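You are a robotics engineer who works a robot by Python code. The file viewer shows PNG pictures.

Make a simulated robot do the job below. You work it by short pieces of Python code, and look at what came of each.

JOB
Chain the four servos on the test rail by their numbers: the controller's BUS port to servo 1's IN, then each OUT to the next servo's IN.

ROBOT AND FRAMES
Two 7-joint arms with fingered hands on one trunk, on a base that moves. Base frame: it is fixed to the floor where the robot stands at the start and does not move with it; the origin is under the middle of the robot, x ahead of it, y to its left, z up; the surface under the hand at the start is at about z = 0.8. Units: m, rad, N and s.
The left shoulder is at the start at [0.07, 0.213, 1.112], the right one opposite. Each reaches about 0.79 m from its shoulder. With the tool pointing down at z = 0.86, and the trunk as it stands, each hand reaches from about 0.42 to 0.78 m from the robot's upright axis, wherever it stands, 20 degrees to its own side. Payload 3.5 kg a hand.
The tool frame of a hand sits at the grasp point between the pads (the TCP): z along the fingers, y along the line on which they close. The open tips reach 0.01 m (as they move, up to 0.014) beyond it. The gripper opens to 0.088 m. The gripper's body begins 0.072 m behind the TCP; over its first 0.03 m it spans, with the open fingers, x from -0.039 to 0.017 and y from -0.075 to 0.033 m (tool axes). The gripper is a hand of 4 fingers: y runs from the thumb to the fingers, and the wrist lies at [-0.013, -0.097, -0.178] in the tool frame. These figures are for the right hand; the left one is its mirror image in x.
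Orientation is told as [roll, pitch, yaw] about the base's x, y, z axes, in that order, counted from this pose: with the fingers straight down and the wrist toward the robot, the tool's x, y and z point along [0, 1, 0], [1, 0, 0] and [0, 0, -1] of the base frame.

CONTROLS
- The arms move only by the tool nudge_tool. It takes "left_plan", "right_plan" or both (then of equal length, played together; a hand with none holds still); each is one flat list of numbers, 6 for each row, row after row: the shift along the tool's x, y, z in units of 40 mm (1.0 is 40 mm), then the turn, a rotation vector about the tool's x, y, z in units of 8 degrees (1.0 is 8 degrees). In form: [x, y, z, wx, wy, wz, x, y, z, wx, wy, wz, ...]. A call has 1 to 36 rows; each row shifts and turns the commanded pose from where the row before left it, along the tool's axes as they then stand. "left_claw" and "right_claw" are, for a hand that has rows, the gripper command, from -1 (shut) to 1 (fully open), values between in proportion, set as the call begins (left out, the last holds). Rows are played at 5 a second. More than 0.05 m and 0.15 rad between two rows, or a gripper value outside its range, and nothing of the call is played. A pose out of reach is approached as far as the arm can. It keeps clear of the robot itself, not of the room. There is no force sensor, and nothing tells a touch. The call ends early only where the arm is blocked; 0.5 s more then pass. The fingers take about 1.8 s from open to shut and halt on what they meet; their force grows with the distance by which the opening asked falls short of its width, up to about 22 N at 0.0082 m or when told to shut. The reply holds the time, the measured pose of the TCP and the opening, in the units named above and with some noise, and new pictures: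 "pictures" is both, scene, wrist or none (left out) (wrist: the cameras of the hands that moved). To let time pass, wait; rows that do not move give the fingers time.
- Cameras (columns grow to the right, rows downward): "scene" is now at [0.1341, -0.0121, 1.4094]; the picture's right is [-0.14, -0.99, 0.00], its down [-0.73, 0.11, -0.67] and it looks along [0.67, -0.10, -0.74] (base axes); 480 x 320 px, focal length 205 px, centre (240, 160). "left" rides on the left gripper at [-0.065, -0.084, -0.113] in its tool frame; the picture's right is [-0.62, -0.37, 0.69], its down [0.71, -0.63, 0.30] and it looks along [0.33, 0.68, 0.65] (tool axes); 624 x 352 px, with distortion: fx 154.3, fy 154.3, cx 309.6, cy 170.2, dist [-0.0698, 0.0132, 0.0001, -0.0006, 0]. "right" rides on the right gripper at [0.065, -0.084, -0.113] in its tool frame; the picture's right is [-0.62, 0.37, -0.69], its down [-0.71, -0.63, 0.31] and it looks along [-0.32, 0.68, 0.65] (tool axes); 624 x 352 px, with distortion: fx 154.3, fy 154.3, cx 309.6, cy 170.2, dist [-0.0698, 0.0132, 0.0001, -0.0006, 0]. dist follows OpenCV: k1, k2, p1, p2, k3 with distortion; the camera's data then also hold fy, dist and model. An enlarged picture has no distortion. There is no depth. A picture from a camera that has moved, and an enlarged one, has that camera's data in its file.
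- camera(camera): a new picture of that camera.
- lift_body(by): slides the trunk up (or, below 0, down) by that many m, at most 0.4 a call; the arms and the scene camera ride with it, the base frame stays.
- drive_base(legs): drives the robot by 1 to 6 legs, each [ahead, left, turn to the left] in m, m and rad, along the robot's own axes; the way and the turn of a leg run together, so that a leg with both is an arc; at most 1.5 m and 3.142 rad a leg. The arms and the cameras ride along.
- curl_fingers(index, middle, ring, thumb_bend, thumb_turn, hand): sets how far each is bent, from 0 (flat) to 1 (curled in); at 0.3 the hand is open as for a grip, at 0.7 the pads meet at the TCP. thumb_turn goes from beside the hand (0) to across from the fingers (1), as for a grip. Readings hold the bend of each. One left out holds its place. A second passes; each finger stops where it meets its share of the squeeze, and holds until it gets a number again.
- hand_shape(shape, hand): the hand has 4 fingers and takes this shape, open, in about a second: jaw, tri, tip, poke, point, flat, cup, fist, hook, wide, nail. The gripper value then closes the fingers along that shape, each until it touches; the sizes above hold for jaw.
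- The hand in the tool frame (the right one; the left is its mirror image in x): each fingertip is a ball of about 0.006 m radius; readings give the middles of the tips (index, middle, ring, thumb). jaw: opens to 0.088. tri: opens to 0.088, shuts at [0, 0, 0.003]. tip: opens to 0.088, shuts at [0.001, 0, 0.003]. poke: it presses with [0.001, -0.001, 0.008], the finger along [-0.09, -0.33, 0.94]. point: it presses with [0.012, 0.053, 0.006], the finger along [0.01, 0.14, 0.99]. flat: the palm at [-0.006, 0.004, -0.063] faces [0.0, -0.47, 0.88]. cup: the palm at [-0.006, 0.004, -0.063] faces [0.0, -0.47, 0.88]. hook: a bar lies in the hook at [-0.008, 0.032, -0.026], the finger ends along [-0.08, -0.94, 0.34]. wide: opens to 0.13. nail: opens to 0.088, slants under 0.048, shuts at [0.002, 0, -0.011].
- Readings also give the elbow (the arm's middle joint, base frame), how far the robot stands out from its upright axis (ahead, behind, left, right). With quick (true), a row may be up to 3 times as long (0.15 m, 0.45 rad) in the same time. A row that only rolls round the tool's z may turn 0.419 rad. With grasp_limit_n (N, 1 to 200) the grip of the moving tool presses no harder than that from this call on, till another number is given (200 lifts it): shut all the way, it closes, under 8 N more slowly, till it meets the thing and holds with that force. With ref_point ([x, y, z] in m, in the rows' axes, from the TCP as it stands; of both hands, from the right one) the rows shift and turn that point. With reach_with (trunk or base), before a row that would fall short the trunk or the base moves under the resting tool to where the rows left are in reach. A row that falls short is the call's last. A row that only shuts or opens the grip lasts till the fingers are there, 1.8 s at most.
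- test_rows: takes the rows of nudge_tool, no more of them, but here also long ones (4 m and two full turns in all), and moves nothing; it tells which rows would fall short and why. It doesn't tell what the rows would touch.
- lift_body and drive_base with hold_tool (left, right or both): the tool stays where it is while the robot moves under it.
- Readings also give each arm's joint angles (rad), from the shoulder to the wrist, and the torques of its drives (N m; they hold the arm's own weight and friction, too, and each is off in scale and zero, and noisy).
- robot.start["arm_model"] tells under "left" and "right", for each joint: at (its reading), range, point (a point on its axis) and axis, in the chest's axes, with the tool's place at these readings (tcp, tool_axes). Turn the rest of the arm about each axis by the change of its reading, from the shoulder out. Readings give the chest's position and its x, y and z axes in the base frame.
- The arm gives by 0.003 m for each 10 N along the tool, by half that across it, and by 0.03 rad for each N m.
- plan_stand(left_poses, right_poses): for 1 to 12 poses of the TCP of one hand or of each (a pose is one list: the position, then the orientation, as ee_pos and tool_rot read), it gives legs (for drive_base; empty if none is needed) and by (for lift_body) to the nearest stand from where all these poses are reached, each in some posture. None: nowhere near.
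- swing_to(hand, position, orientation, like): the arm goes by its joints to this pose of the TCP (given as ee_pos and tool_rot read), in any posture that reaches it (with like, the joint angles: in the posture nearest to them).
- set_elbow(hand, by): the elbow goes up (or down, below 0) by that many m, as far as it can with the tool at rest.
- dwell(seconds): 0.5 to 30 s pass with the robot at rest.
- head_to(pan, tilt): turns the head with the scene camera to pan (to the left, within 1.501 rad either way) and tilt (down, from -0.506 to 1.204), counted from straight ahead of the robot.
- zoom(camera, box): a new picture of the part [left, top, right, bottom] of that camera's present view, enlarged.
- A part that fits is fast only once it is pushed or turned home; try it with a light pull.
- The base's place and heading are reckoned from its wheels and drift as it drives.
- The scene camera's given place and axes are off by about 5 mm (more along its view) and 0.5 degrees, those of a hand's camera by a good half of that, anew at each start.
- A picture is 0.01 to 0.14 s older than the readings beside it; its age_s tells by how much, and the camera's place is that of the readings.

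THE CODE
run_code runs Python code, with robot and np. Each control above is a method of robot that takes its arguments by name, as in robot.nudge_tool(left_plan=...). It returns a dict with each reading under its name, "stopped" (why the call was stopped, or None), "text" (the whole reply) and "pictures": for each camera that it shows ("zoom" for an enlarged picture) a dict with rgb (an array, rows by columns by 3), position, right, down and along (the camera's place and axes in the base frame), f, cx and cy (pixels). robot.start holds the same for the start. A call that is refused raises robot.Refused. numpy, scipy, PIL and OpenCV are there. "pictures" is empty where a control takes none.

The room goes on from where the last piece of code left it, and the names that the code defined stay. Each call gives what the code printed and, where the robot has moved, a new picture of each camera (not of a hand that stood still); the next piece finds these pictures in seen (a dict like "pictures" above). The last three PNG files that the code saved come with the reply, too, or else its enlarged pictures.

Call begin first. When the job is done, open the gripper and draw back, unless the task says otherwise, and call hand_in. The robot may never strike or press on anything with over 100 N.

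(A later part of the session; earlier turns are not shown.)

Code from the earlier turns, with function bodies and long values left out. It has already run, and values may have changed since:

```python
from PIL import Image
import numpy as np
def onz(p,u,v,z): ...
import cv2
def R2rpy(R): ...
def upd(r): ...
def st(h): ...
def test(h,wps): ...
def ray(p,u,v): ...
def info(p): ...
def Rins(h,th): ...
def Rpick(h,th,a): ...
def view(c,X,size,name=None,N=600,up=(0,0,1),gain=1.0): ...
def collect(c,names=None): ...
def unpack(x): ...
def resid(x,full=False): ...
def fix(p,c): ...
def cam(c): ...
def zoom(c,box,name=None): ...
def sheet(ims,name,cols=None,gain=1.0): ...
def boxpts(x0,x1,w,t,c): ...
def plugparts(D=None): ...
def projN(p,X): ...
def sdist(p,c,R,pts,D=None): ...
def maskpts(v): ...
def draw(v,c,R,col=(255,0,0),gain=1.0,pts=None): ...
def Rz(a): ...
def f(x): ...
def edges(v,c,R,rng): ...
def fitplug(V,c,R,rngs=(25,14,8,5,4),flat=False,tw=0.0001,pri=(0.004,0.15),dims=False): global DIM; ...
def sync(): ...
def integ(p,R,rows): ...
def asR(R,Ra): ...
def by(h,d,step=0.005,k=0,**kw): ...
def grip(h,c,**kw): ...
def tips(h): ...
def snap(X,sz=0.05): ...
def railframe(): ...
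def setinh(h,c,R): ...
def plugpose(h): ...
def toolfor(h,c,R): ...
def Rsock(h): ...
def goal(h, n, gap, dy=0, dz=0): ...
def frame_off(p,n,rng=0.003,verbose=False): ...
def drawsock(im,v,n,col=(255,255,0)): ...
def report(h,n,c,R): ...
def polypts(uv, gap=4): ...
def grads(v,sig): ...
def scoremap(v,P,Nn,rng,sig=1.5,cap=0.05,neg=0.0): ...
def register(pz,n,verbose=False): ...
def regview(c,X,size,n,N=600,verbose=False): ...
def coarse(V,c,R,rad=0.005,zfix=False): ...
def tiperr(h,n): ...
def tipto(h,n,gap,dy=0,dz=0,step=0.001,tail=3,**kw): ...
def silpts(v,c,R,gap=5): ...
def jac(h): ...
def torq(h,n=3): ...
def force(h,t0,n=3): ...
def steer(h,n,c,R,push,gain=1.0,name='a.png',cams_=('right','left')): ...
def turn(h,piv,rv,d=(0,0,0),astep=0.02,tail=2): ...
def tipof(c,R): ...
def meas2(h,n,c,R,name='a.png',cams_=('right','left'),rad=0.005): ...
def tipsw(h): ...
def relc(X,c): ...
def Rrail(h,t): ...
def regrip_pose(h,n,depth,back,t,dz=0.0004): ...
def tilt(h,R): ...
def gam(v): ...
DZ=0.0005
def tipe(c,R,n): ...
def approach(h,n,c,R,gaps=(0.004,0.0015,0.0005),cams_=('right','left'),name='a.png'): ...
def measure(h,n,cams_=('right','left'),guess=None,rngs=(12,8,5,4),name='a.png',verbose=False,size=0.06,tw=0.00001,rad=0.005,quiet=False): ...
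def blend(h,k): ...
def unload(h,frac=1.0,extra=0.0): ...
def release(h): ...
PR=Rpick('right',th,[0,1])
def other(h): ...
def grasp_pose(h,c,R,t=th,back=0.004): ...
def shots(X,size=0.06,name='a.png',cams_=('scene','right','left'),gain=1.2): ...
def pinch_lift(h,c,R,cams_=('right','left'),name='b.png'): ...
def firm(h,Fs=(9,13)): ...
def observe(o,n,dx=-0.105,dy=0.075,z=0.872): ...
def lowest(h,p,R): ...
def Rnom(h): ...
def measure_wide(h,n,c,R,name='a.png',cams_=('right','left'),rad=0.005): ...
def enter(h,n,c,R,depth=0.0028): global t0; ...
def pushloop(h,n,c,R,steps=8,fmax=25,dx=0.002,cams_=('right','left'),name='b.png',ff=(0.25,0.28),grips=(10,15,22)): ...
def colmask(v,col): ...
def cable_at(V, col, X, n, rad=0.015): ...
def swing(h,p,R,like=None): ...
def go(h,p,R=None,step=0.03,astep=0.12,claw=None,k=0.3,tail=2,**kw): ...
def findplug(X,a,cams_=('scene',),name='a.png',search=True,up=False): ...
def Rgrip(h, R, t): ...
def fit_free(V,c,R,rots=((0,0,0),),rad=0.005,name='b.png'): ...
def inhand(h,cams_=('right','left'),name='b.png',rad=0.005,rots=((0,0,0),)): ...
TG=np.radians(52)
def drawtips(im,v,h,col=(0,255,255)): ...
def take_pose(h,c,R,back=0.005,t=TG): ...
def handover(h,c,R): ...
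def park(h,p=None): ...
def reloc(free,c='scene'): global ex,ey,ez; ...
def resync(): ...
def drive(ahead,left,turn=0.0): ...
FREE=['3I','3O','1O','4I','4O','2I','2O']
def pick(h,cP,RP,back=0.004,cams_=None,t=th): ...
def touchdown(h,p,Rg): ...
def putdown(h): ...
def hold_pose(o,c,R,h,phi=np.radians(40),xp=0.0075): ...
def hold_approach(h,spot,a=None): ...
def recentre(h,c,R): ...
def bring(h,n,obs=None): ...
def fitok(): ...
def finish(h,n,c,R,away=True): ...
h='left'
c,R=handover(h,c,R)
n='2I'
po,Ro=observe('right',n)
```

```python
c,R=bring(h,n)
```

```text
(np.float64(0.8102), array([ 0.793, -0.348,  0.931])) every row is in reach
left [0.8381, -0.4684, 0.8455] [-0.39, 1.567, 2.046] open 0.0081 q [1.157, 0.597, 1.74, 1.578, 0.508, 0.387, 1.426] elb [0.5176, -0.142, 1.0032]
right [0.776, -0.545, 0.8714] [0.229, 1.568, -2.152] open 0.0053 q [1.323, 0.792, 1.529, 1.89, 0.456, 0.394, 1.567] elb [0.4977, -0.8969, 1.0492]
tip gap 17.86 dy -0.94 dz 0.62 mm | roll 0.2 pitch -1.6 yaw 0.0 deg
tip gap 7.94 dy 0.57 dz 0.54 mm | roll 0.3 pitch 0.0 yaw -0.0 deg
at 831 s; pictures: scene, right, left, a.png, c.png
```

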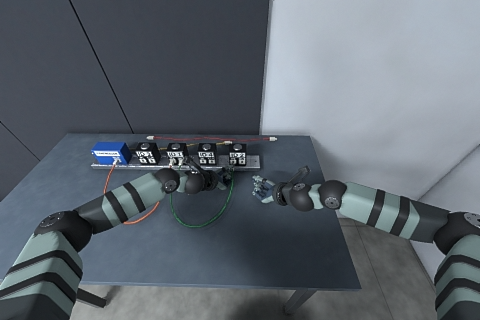

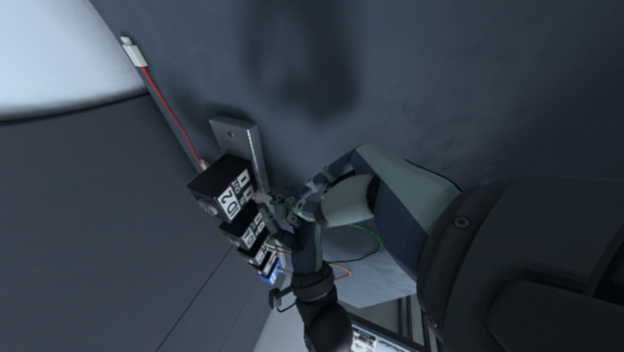

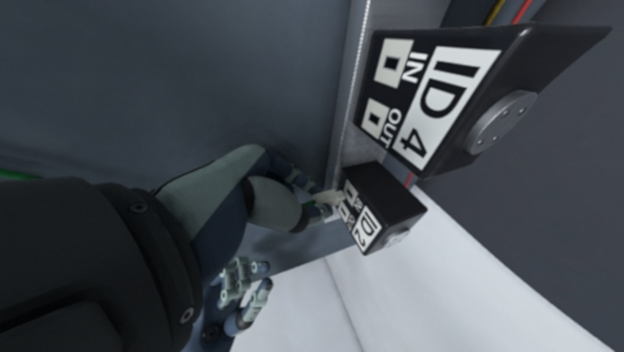

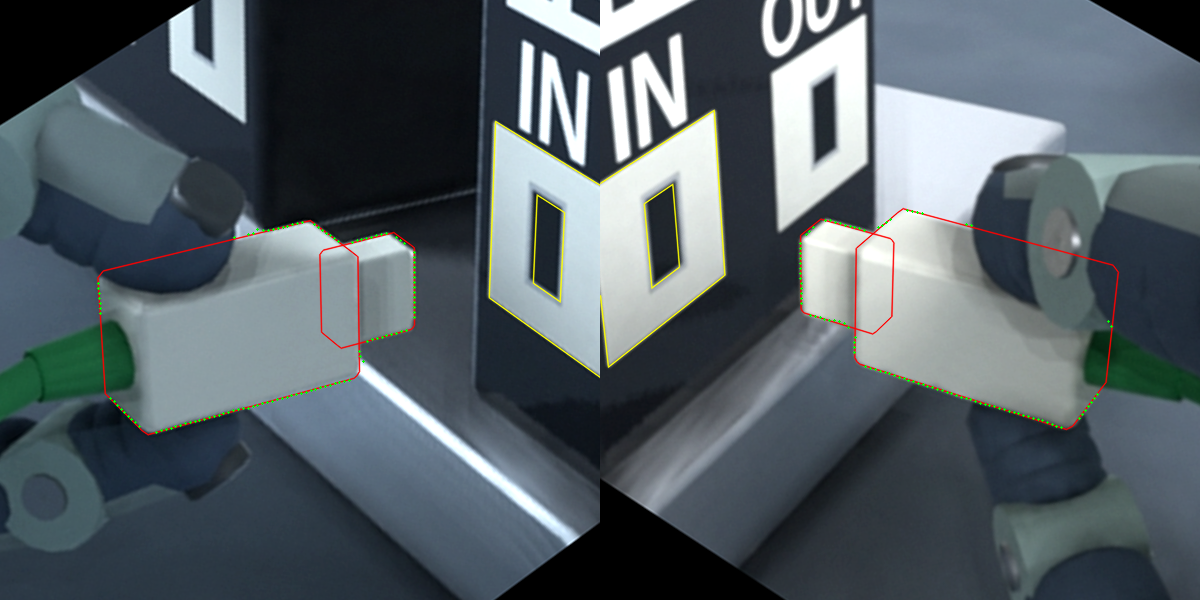

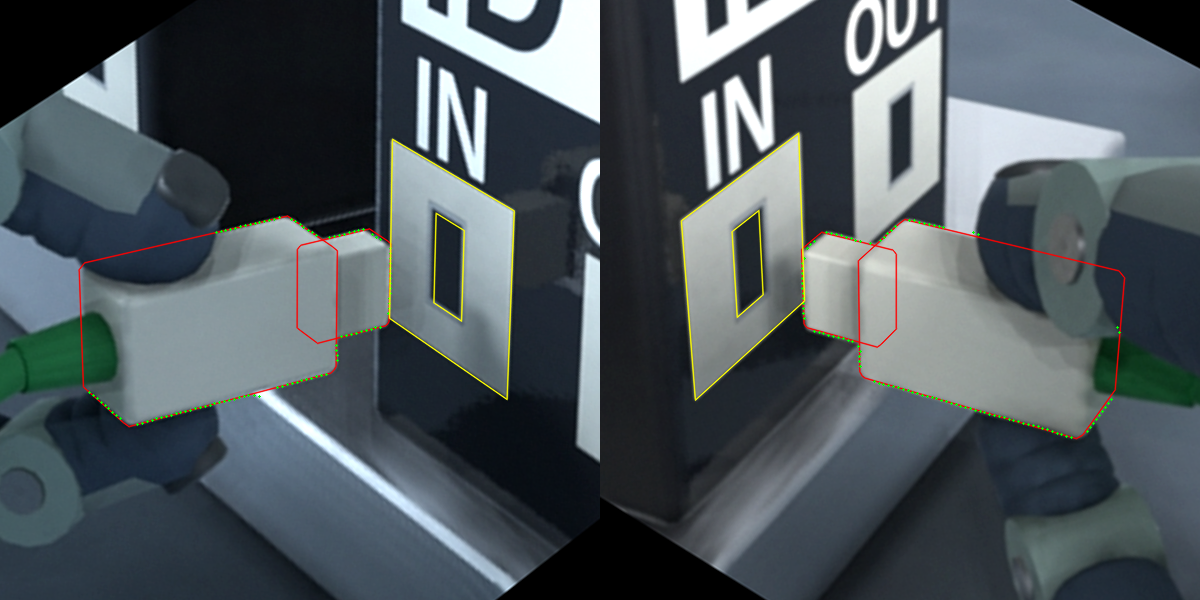

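```python
def insert(h,n,c,R):
    c,R,ok=approach(h,n,c,R,gaps=(0.003,0.0008),name='b.png')
    e=tipe(c,R,n)
    if not(ok and abs(e[1])<0.0006 and abs(e[2]-DZ)<0.0006): print('not lined up',e*1000); return c,R,False
    c,R=enter(h,n,c,R); e=tipe(c,R,n)
    if not(fitok() and e[0]>0.0005 and abs(e[1])<0.0006 and abs(e[2]-DZ)<0.0006): print('not entered',e*1000); return c,R,False
    c,R=pushloop(h,n,c,R,steps=3,dx=0.0015,grips=(8,11,14))
    if not(fitok() and tilt(h,R)<7): return c,R,False
    c,R=pushloop(h,n,c,R,steps=8,dx=0.002,grips=(18,22))
    return c,R,tipe(c,R,n)[0]>0.0072
c,R,ok=insert(h,n,c,R); print(ok)
```

```text
tip gap 3.36 dy 1.05 dz -0.34 mm | roll 0.8 pitch 0.3 yaw 0.2 deg
  q [(105, 0.46), (111, 0.51)] coarse 0.59 reg [0.86, 0.85] off 0.0
tip gap 3.24 dy -0.19 dz 0.79 mm | roll 0.2 pitch 0.2 yaw 0.2 deg
  q [(106, 0.43), (110, 0.55)] coarse 0.59 reg [0.86, 0.86] off 0.01
tip gap 0.87 dy 0.04 dz -0.09 mm | roll 0.4 pitch 0.2 yaw -0.4 deg
  q [(108, 0.47), (102, 0.49)] coarse 0.60 reg [0.85, 0.85] off 0.0
tip gap 0.32 dy 0.01 dz 0.32 mm | roll -0.0 pitch 1.4 yaw -0.1 deg
  q [(104, 0.45), (101, 0.51)] coarse 0.56 reg [0.84, 0.85] off 0.0
F [ 3.8 -1.5 -1. ] tip gap -1.07 dy 0.01 dz 0.79 mm | roll -0.2 pitch 2.2 yaw 2.4 deg
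F [ 3.4 -0.5 -0.4] [ 0.0008 -0.0119  0.0018] tip gap -1.37 dy 0.01 dz 0.84 mm | roll 0.7 pitch -0.1 yaw 1.2 deg
F [ 5.1 -0.4  0.2] [ 0.0023 -0.0096  0.0018] tip gap -1.64 dy 0.01 dz 0.94 mm | roll 2.8 pitch -2.9 yaw 2.1 deg
F [5.4 0.4 1.9] [ 0.0019 -0.0086  0.0022] tip gap -1.55 dy 0.10 dz 0.92 mm | roll 3.2 pitch -3.2 yaw 0.1 deg
F [7.4 1.2 3.7] [ 0.0032 -0.0079  0.0025] tip gap -1.71 dy -0.01 dz 0.79 mm | roll 4.1 pitch -4.1 yaw -1.0 deg
F [ 9.3 -0.3  3.8] [ 0.003  -0.0068  0.0018] tip gap -1.66 dy -0.07 dz 0.83 mm | roll 4.1 pitch -4.1 yaw -0.6 deg
F [9.4 0.2 5.6] [ 0.0036 -0.0077  0.0017] tip gap -1.78 dy 0.14 dz 0.73 mm | roll 3.8 pitch -3.4 yaw -0.4 deg
F [10.7  0.3  7.1] [ 0.0036 -0.0077  0.0017] tip gap -1.68 dy 0.00 dz 0.74 mm | roll 3.4 pitch -2.9 yaw -0.8 deg
F [12.2  0.8  7.3] [ 0.0053 -0.0063  0.0018] tip gap -1.73 dy 0.13 dz 0.68 mm | roll 3.6 pitch -2.8 yaw -1.6 deg
F [13.2 -0.1  7. ] [ 0.0053 -0.0063  0.0018] tip gap -2.65 dy 0.17 dz 0.59 mm | roll 3.2 pitch -0.0 yaw -2.6 deg
F [15.2 -0.8  6.7] [ 0.0053 -0.0063  0.0018] tip gap -3.30 dy 0.18 dz 0.62 mm | roll 3.0 pitch -0.1 yaw -1.6 deg
F [15.5 -0.3  7.3] [ 0.0053 -0.0063  0.0018] tip gap -3.74 dy 0.17 dz 0.62 mm | roll 2.7 pitch -0.3 yaw -0.7 deg
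False
at 848 s; pictures: scene, right, left, a.png, b.png
```

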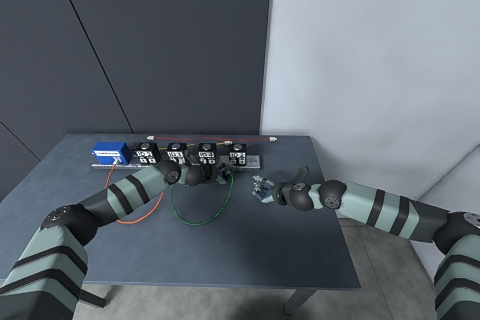

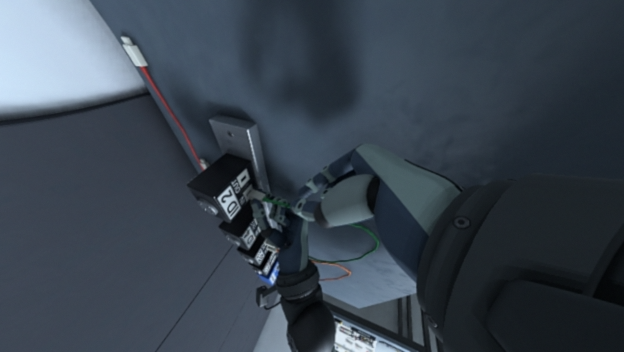

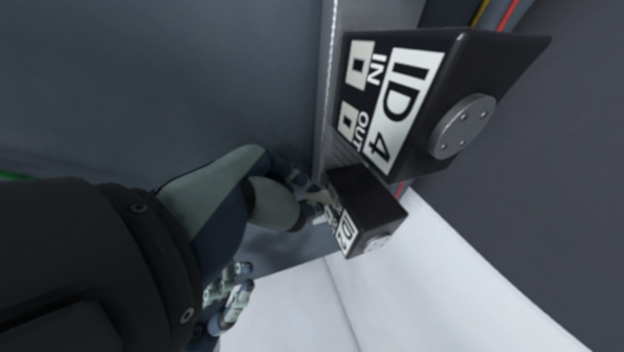

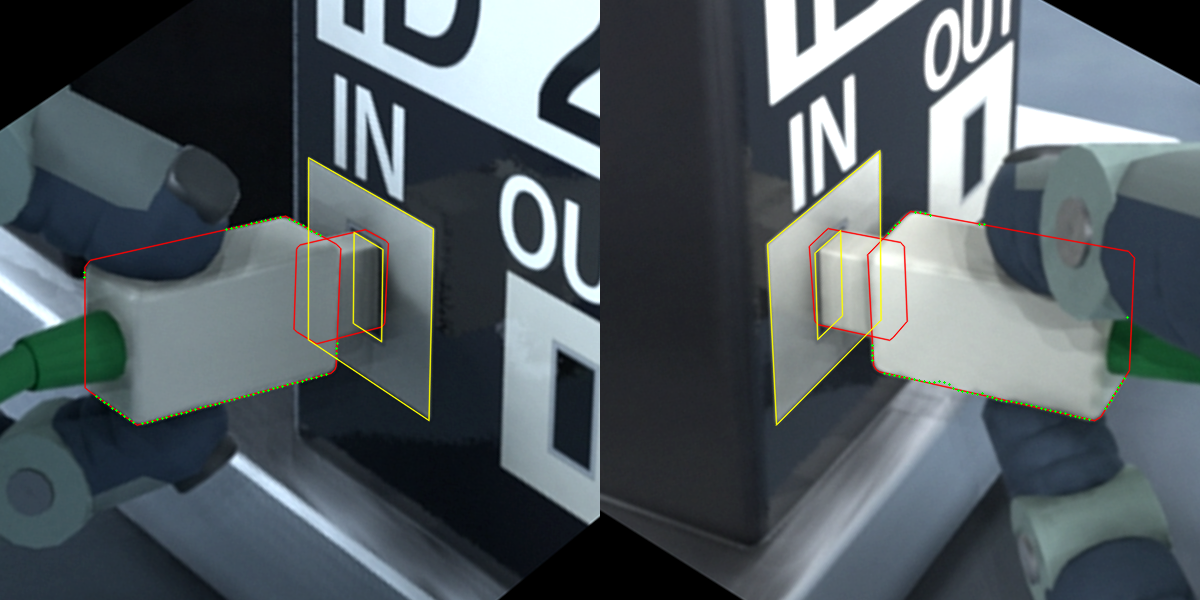

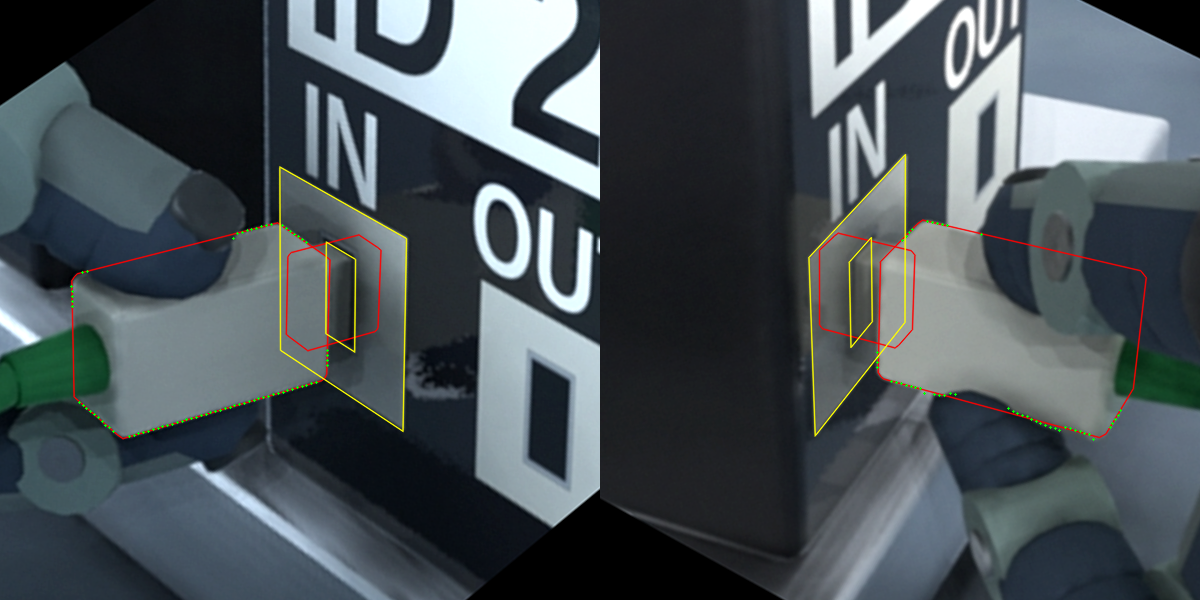

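```python
c,R=pushloop(h,n,c,R,steps=4,dx=0.002,grips=(),ff=(0.25,0.1))
```

```text
F [12.   0.2  8.6] [ 0.0059 -0.0052  0.0011] tip gap -7.64 dy 0.11 dz 0.92 mm | roll 3.1 pitch 0.1 yaw -0.8 deg
at 849 s; pictures: scene, right, left, b.png
```

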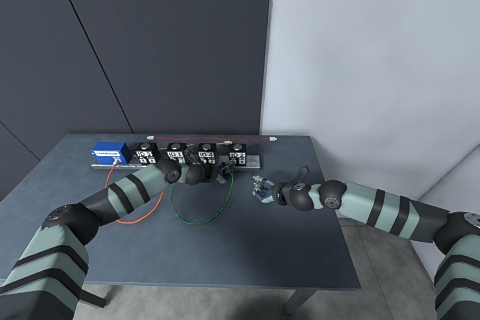

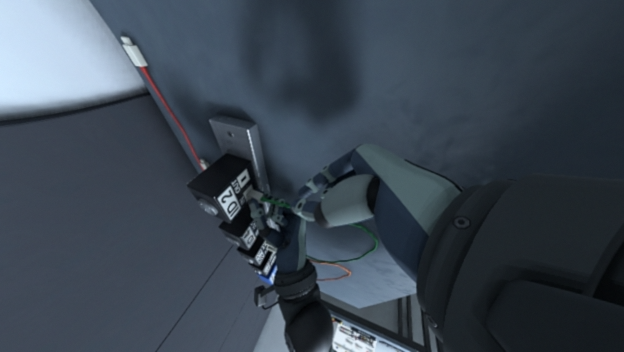

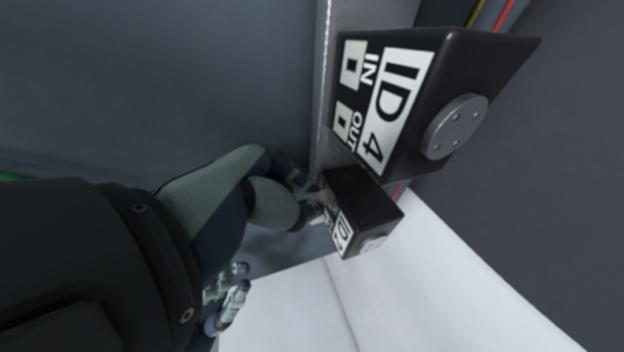

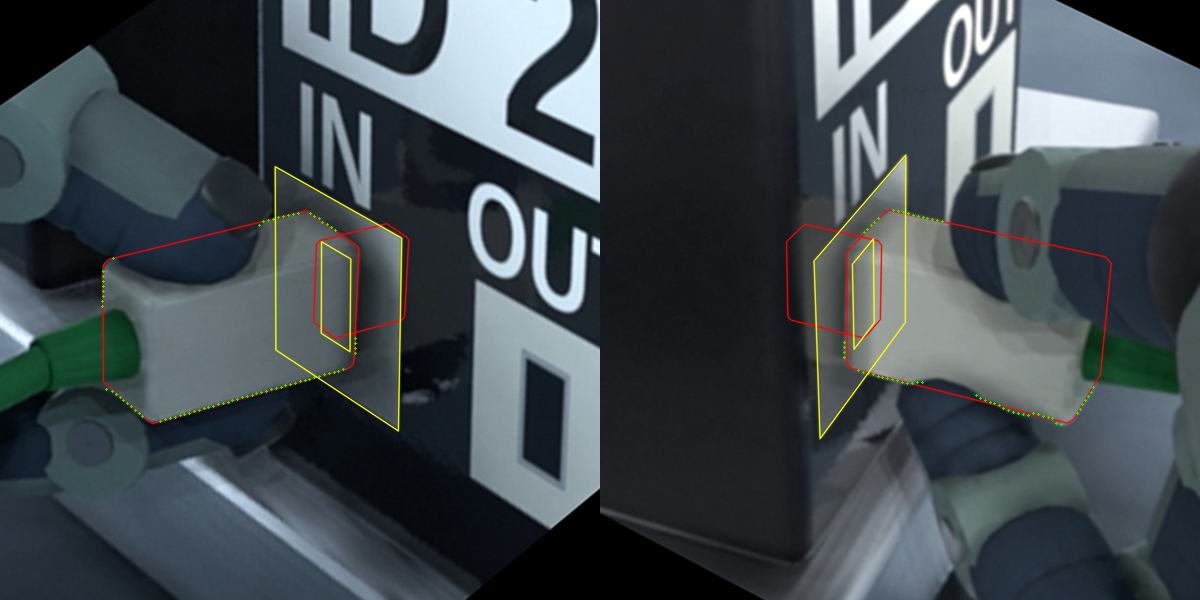

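```python
c,R,ok=finish(h,n,c,R); print(ok)
```

```text
press F [15.5 -1.2  6.2] tip gap -7.81 dy 0.01 dz 1.01 mm | roll 3.7 pitch -0.6 yaw -0.1 deg
unloaded F [2.2 0.9 0.5] tip gap -7.72 dy 0.13 dz 0.86 mm | roll 2.8 pitch -1.2 yaw -0.1 deg
pull F [-3.3  0.7 -0.8] tip gap -7.68 dy -0.02 dz 0.90 mm | roll 2.4 pitch -1.9 yaw 0.2 deg
press again F [ 9.2 -0.4  0.9] tip gap -7.63 dy 0.06 dz 1.02 mm | roll 2.7 pitch -2.0 yaw 0.2 deg
tip gap -7.22 dy 0.50 dz 0.58 mm | roll -0.3 pitch 0.4 yaw 2.4 deg
True
at 865 s; pictures: scene, right, left, b.png, a.png
```

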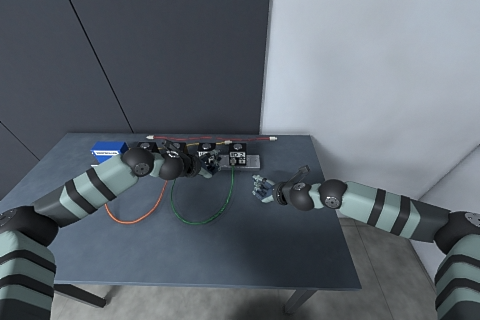

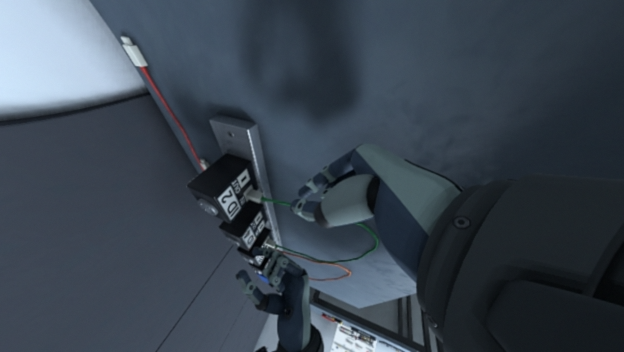

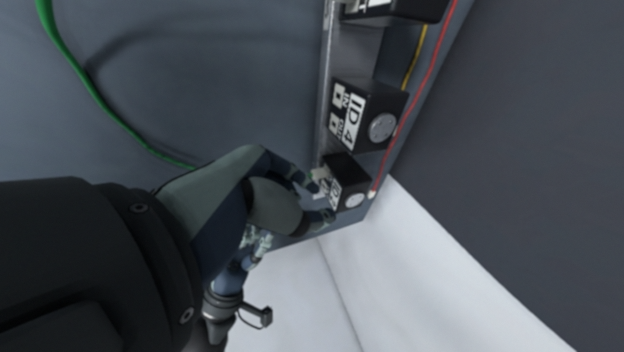

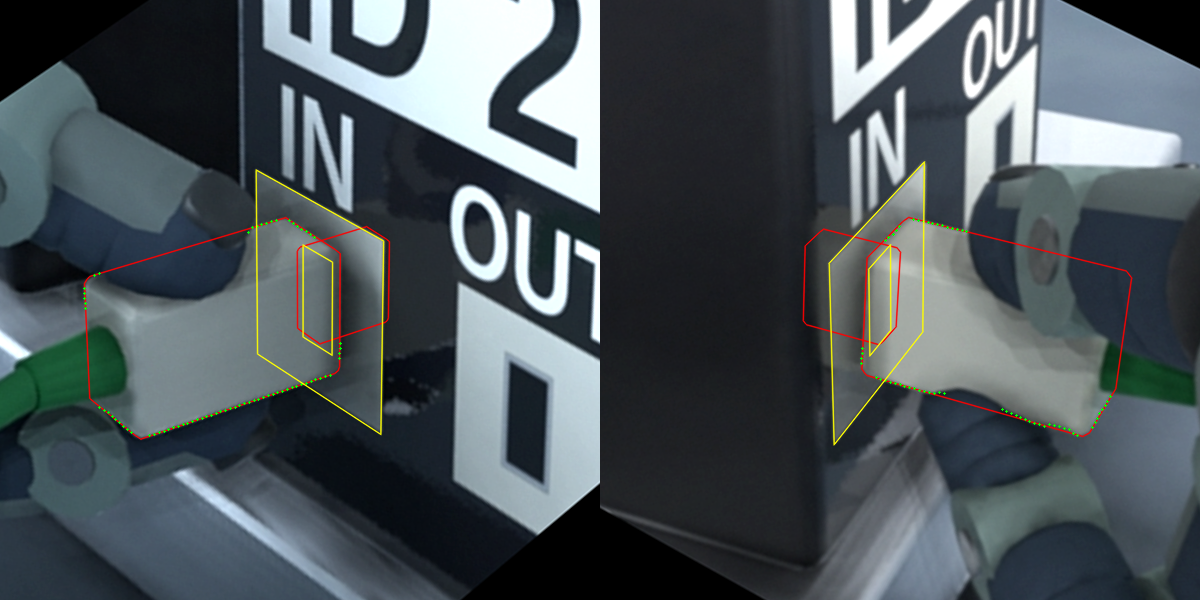

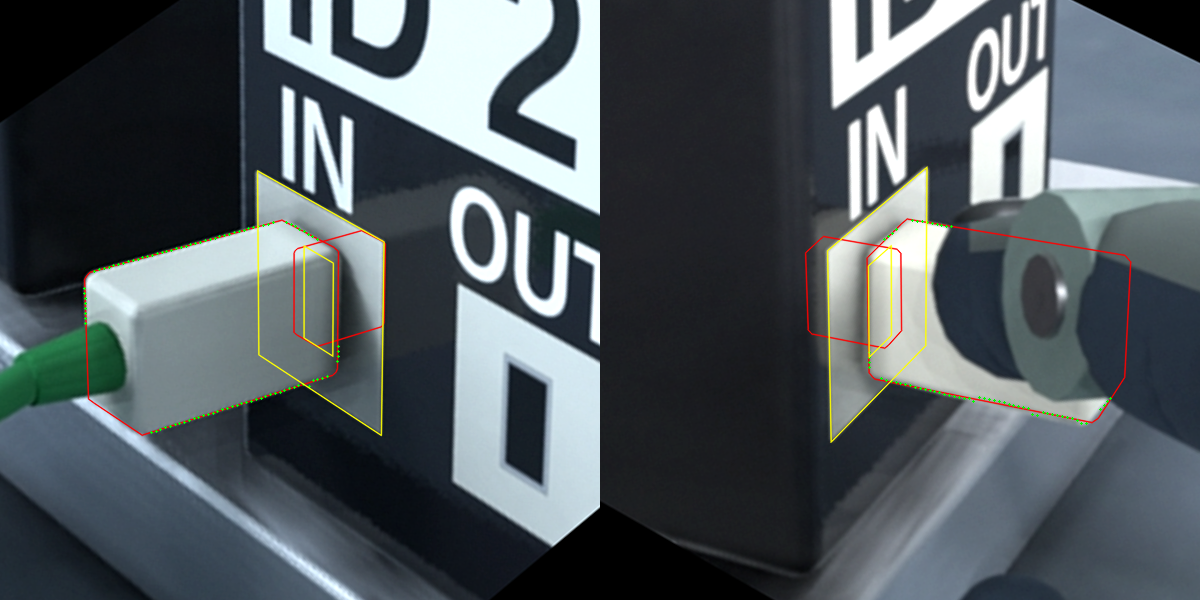

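```python
FREE.remove('2I')
by('right',[-0.02,-0.02,0.07],step=0.015)
park('right'); park('left')
print(np.degrees(TG))
Ps=cam('scene')
z1=zoom('scene',[200,110,320,190],'a.png'); z2=zoom('scene',[70,110,190,190],'b.png')
sheet([cv2.resize(z2['rgb'],None,fx=1.5,fy=1.5),cv2.resize(z1['rgb'],None,fx=1.5,fy=1.5)],'a.png')
for u,v in((151,138),(273,139),(226,143)): print(onz(Ps,u,v,0.805))
for u,v in((345,218),(390,218)): print('floor line',onz(Ps,u,v,0.0))
for u,v in((70,133),(310,136)): print('table back',onz(Ps,u,v,0.8))
```

```text
52.0
[ 1.07285223 -0.09156661  0.805     ]
[ 1.06280275 -0.64790177  0.805     ]
[ 1.03632079 -0.43586092  0.805     ]
floor line [ 1.10452949 -1.28393686  0.        ]
floor line [ 1.10315488 -1.62077026  0.        ]
table back [1.11801397 0.30730068 0.8       ]
table back [ 1.0895007  -0.82348808  0.8       ]
at 877 s; pictures: scene, right, left, b.png, a.png
```

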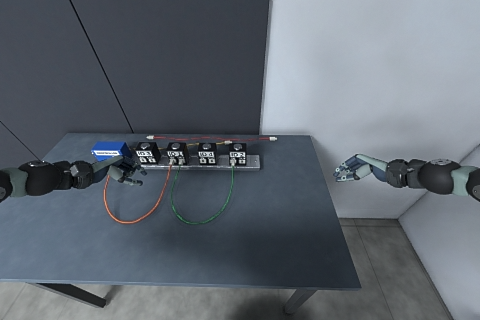

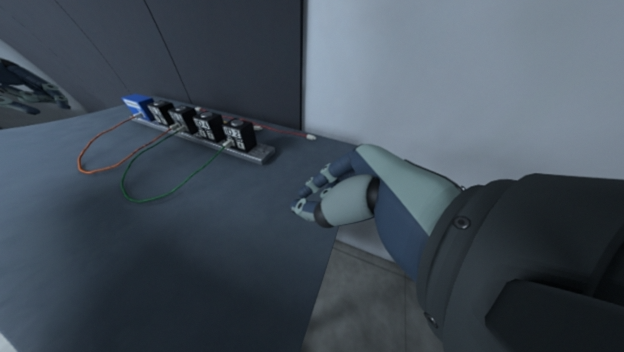

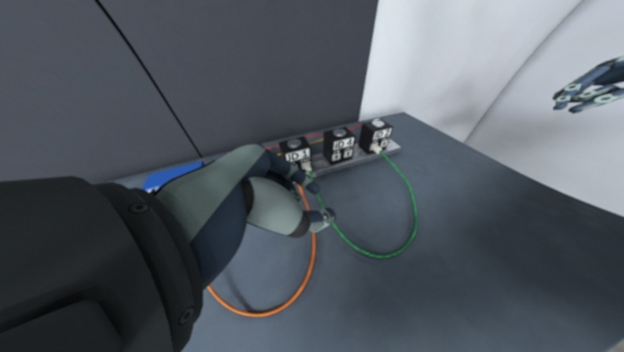

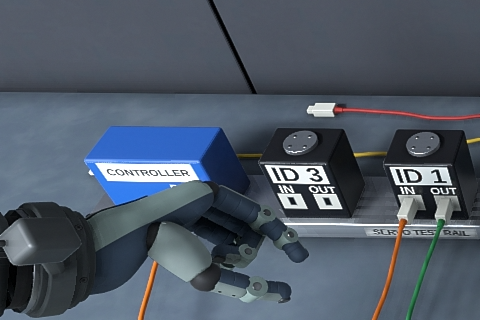

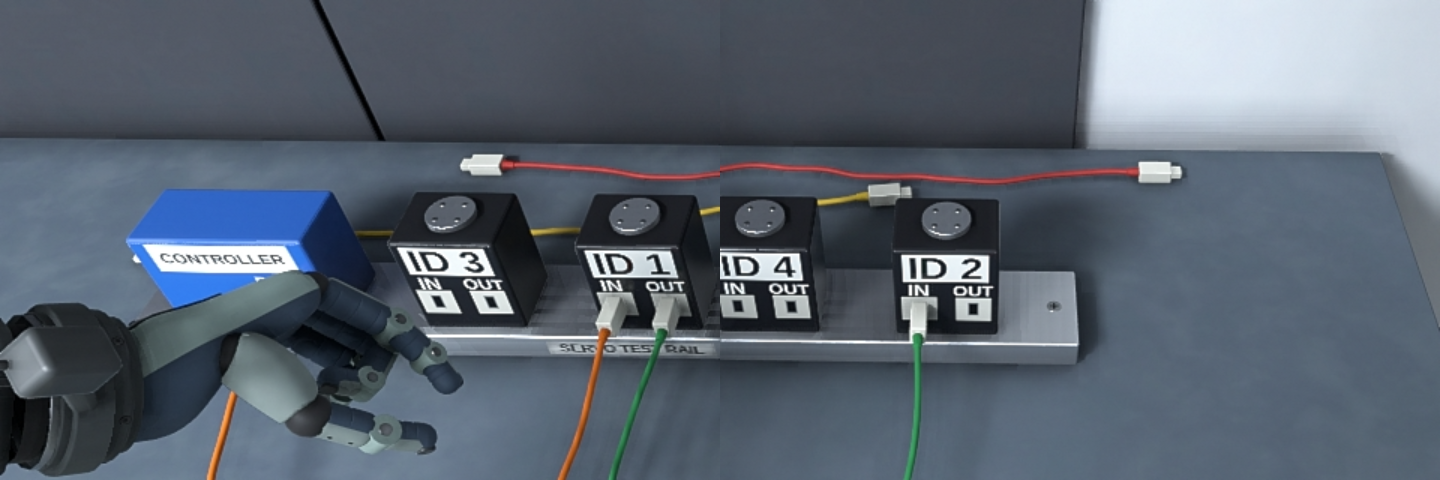

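```python
def seam(P,u0,v0,u1,v1,c='scene'):
    z=zoom(c,[min(u0,u1)-25,v0,max(u0,u1)+25,v1]); g=cv2.GaussianBlur(z['rgb'].astype(np.float32).mean(2),(0,0),1)
    az=[]
    for v in np.linspace(20,g.shape[0]-20,8).astype(int):
        u=int(np.argmin(g[v,5:-5]))+5; o,d=ray(z,u,v); az.append(np.arctan2(d[1],d[0]))
    return o,np.array(az)
o1,az1=seam(Ps,112,80,131,128); print(o1,az1)
drive(0,0.50)
Ps=cam('scene'); Image.fromarray(cv2.resize(Ps['rgb'],None,fx=2.5,fy=2.5,interpolation=cv2.INTER_CUBIC)).save('a.png')
reloc(FREE)
```

```text
[ 0.34650953 -0.49711409  1.40347602] [0.57913204 0.57907812 0.57902175 0.57896276 0.57890097 0.57883616
 0.57876812 0.57869659]
base [0.2072, 0.0092, -0.005]
reloc 3 shift [1.2 1. ] turn -0.0047 res 0.38
at 884 s; pictures: scene, right, left, a.png
```

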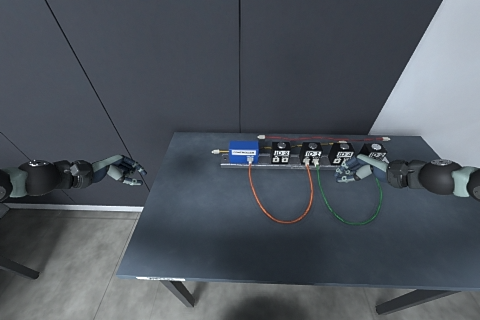

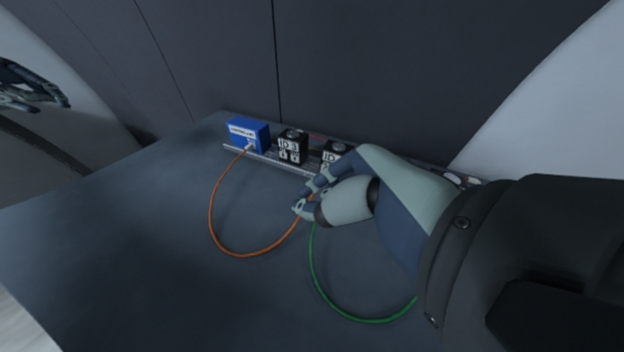

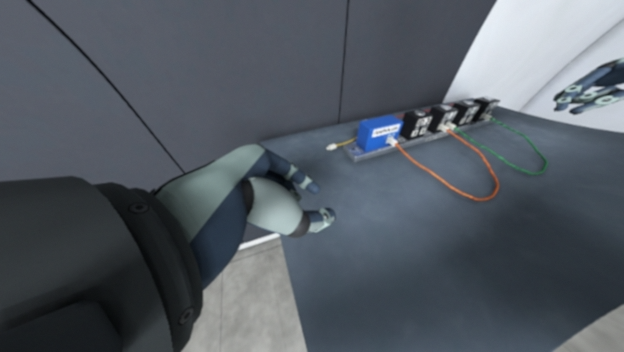

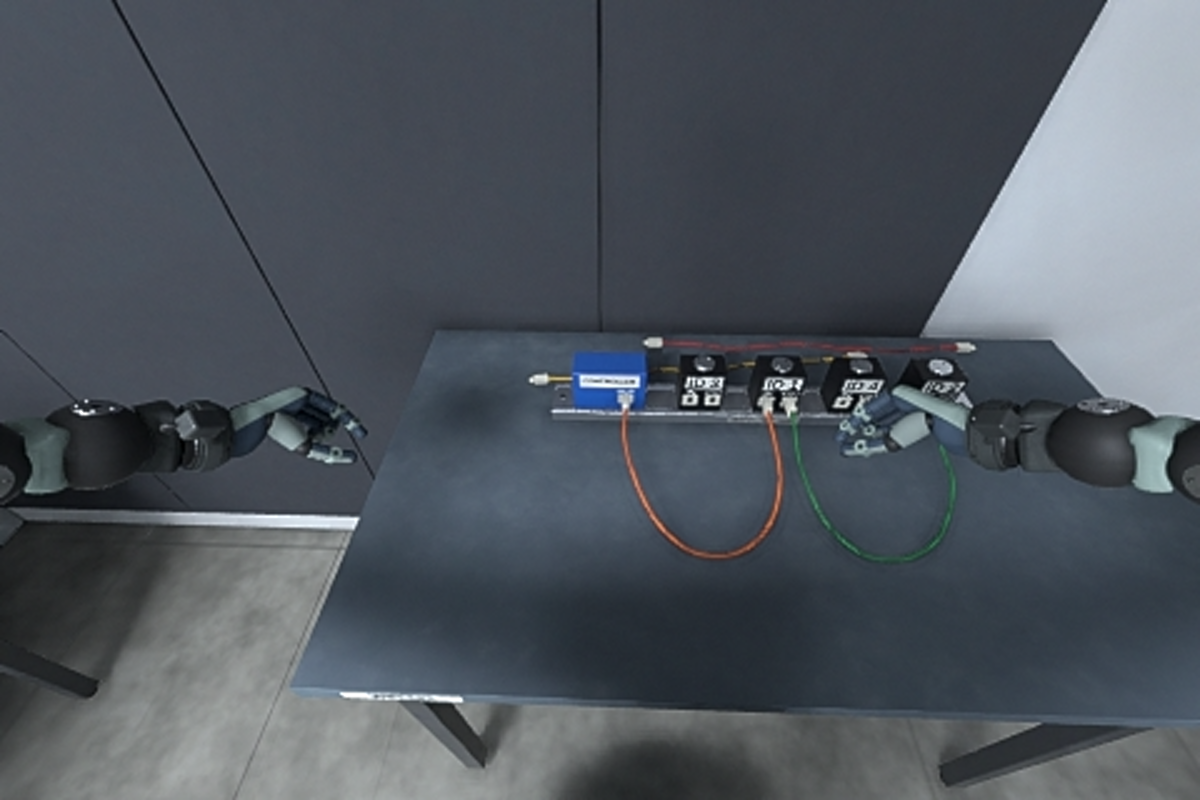

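```python
o2,az2=seam(Ps,240,60,240,125); print(o2,az2.mean())
A=np.array([[np.cos(az1.mean()),-np.cos(az2.mean())],[np.sin(az1.mean()),-np.sin(az2.mean())]]); s=np.linalg.solve(A,(o2-o1)[:2])
print('seam',o1[:2]+s[0]*A[:,0])
Xr=onz(Ps,261,137,0.805); Xy=onz(Ps,215.5,152,0.805); print(Xr,Xy)
print('table back',onz(Ps,261,133.6,0.8),'front',onz(Ps,240,282,0.8))
cR,RR=findplug(Xr,[0,1],('scene',),name='a.png')
cY,RY=findplug(Xy,[0,1],('scene','left'),name='b.png')
for t in (0,10,20,30):
    p_,Rg=grasp_pose('right',cR,RR,t=np.radians(t))
    r=robot.plan_stand(right_poses=[[float(x) for x in list(p_)+list(R2rpy(Rg))]]); print(t,r['text'][:200])
```

```text
[0.34801569 0.00780521 1.40347614] 0.004753857005510705
seam [1.12463992 0.0114972 ]
[ 1.07938402 -0.08586506  0.805     ] [0.97942153 0.11432147 0.805     ]
table back [ 1.11062586 -0.08839478  0.8       ] front [0.49291508 0.00922586 0.8       ]
plug [ 1.0841 -0.0913  0.805 ] dir 88.6 score 0.98 [(135, 0.48)] [[0.0, -0.0, -4.1]]
plug [0.9825 0.1111 0.805 ] dir 96.3 score 0.94 [(136, 0.5), (121, 0.03)] [[6.1, 0.3, -6.6], [-0.0, -0.3, -0.1]]
0 legs: [[0.3, -0.075, 0.0]]
by: 0.0
10 legs: [[0.3, -0.075, 0.0]]
by: 0.0
20 legs: [[0.3, -0.075, 0.0]]
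by: 0.0
30 legs: [[0.3, -0.075, 0.0]]
by: 0.0
at 884 s; pictures: scene, a.png, b.png
```

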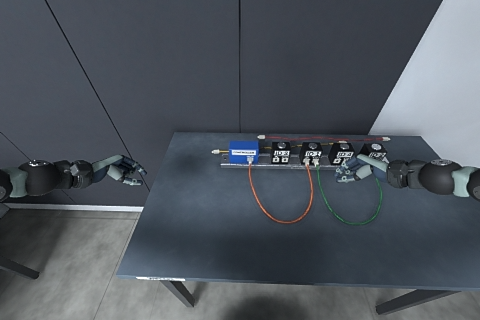

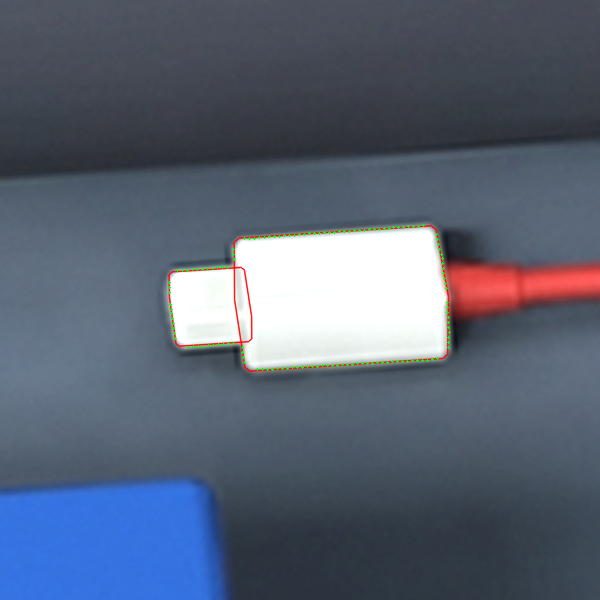

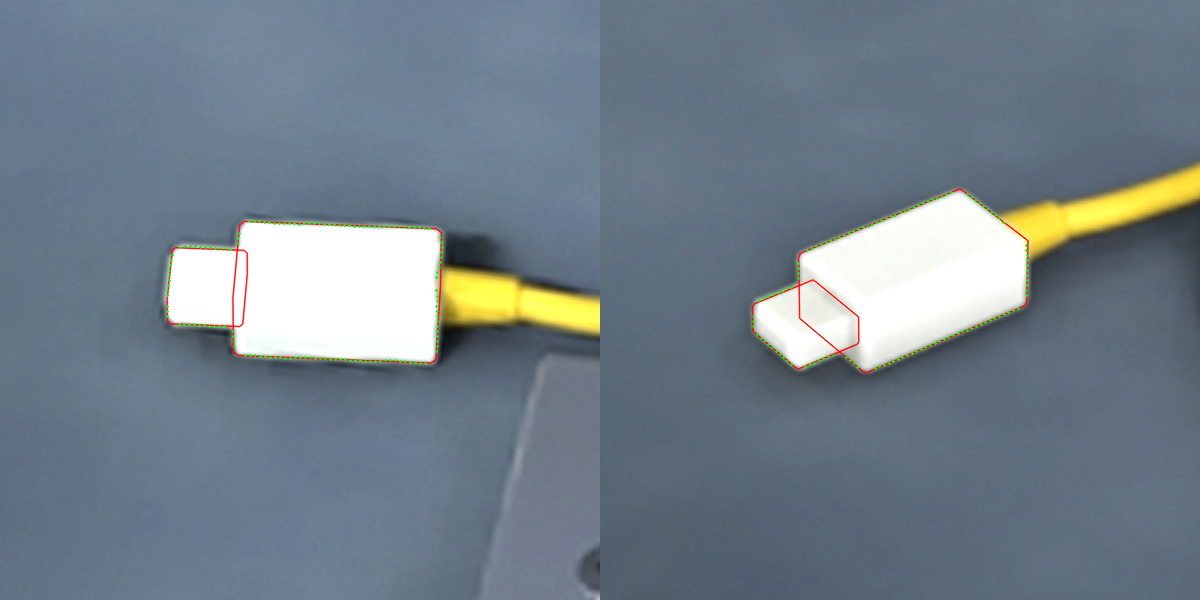

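```python
am=robot.start['arm_model']['right']
print(am if len(str(am))<2500 else list(am))
r=upd(robot.head_to(pan=0,tilt=1.2)); Ps=cam('scene'); Image.fromarray(cv2.resize(Ps['rgb'],None,fx=2.5,fy=2.5,interpolation=cv2.INTER_CUBIC)).save('a.png')
print(Ps['position'],robot.start.get('stands out'))
```

```text
{'at': [2.89236, 0.02845, -0.4187, 2.008, -0.31748, -0.26337, -0.2063], 'range': [[-1.15192, 2.96706], [-0.40143, 2.56563], [-2.56563, 2.56563], [0.03491, 2.51327], [-1.46608, 1.46608], [-2.00713, 2.00713], [-3.00197, 3.00197]], 'point': [[0.0673, -0.1451, 0.0004], [0.0673, -0.2126, 0.0004], [0.089, -0.2151, 0.0862], [0.1649, -0.2327, 0.2796], [0.3365, -0.3174, 0.1642], [0.3934, -0.3213, 0.1197], [0.4267, -0.3213, 0.0759]], 'axis': [[0.0, -1.0, 0.0002], [0.9697, -0.0001, -0.2443], [0.2442, -0.0283, 0.9693], [0.4006, 0.9132, -0.0743], [-0.5951, 0.1977, -0.7789], [-0.1632, -0.9788, -0.1238], [0.6049, -0.0001, -0.7963]], 'slides': [False, False, False, False, False, False, False], 'tcp': [0.491, -0.3087, -0.0577], 'tool_axes': [[0.0, 1.0, -0.0001], [1.0, 0.0, 0.0038], [0.0038, -0.0001, -1.0]]}
[0.32078617 0.00780082 1.37359131] [0.56, 0.265, 0.387, 0.364]
at 885 s; pictures: scene, a.png
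```

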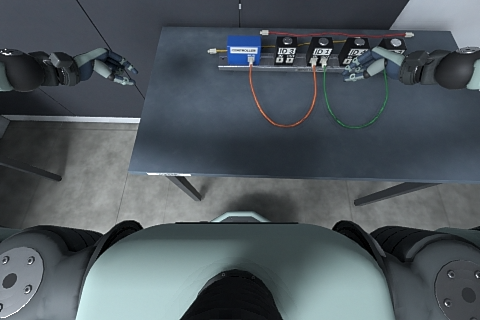

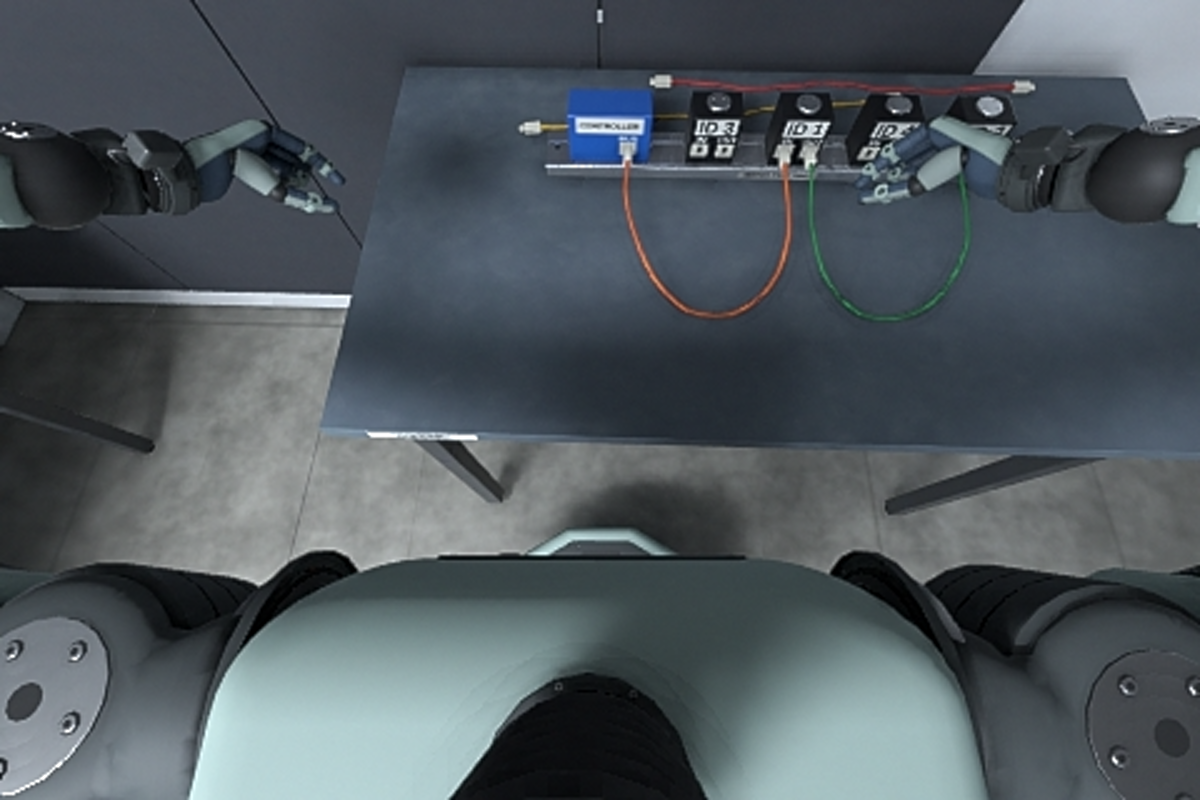

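```python
r=upd(robot.head_to(pan=0,tilt=0.8))
Rl=Rins('left',np.radians(-10))
print(test('left',[([0.60,0.22,0.97],Rl)]).split('\n')[0])
go('left',[0.60,0.22,0.97],Rl)
v=view('left',np.array([0.27,0.01,0.8]),0.9,N=900,gain=1.6)
im=np.clip(v['rgb']*1.8,0,255).astype(np.uint8).copy()
for rad,col in((0.15,(255,255,0)),(0.2,(255,0,0))):
    pts=np.array([[0.2072+rad*np.cos(a),0.0092+rad*np.sin(a),0.8] for a in np.linspace(-1.5,2.2,40)])
    for u_,v_ in projN(v,pts): cv2.circle(im,(int(u_),int(v_)),2,col,-1)
Image.fromarray(im).save('a.png')
```

```text
every row is in reach
at 890 s; pictures: scene, left, a.png
```

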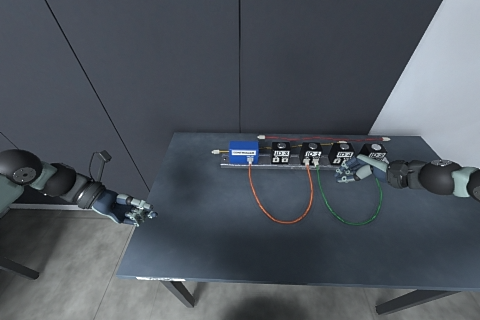

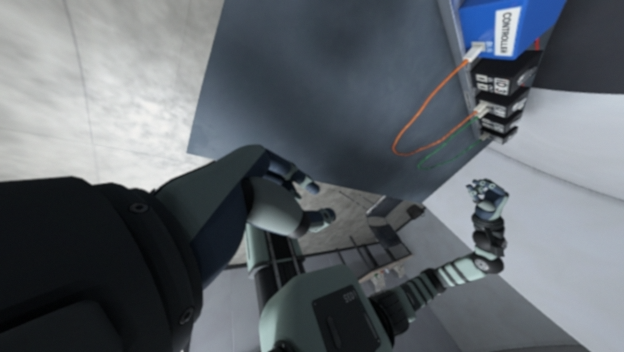

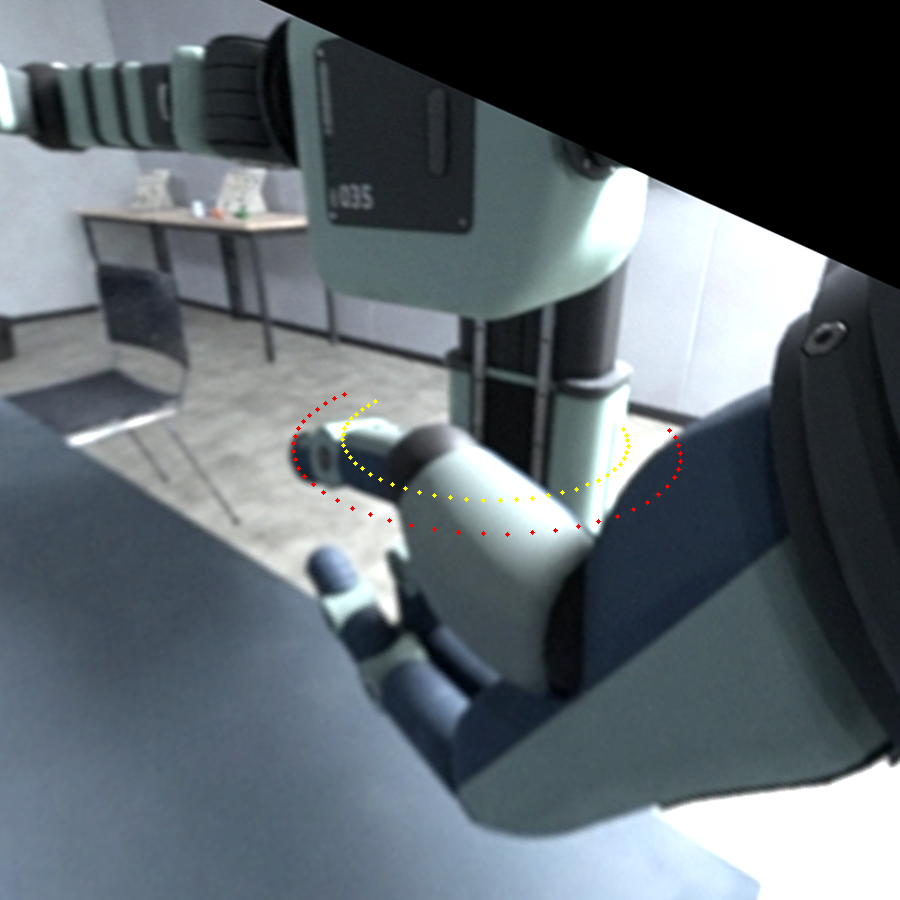

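```python
park('left'); go('right',[0.68,-0.26,1.0],PR)
drive(0.10,-0.04); reloc(FREE)
go('left',[0.96,0.22,0.93],Rpick('left',np.radians(30),[0,-1]))
cY,RY=findplug(cY,[-0.1,1],('scene','left'),name='b.png')
Ps=cam('scene'); z2=zoom('scene',[190,120,310,200]); sheet([cv2.resize(z2['rgb'],None,fx=2,fy=2)],'a.png')
st('left')
```

```text
base [0.3058, -0.0308, -0.002]
reloc 4 shift [ 0.7 -0.6] turn -0.0026 res 0.51
plug [0.9822 0.1109 0.805 ] dir 95.9 score 0.91 [(127, 0.49), (131, 0.06)] [[6.4, 0.1, -6.3], [-0.0, -2.4, -0.5]]
left [0.9621, 0.2175, 0.9296] [-0.523, -0.001, 0.003] open 0.0193 q [1.676, 0.843, 1.484, 1.208, 0.78, -0.208, -0.913] elb [0.5911, 0.3829, 1.1244]
at 902 s; pictures: scene, right, left, b.png, a.png
```

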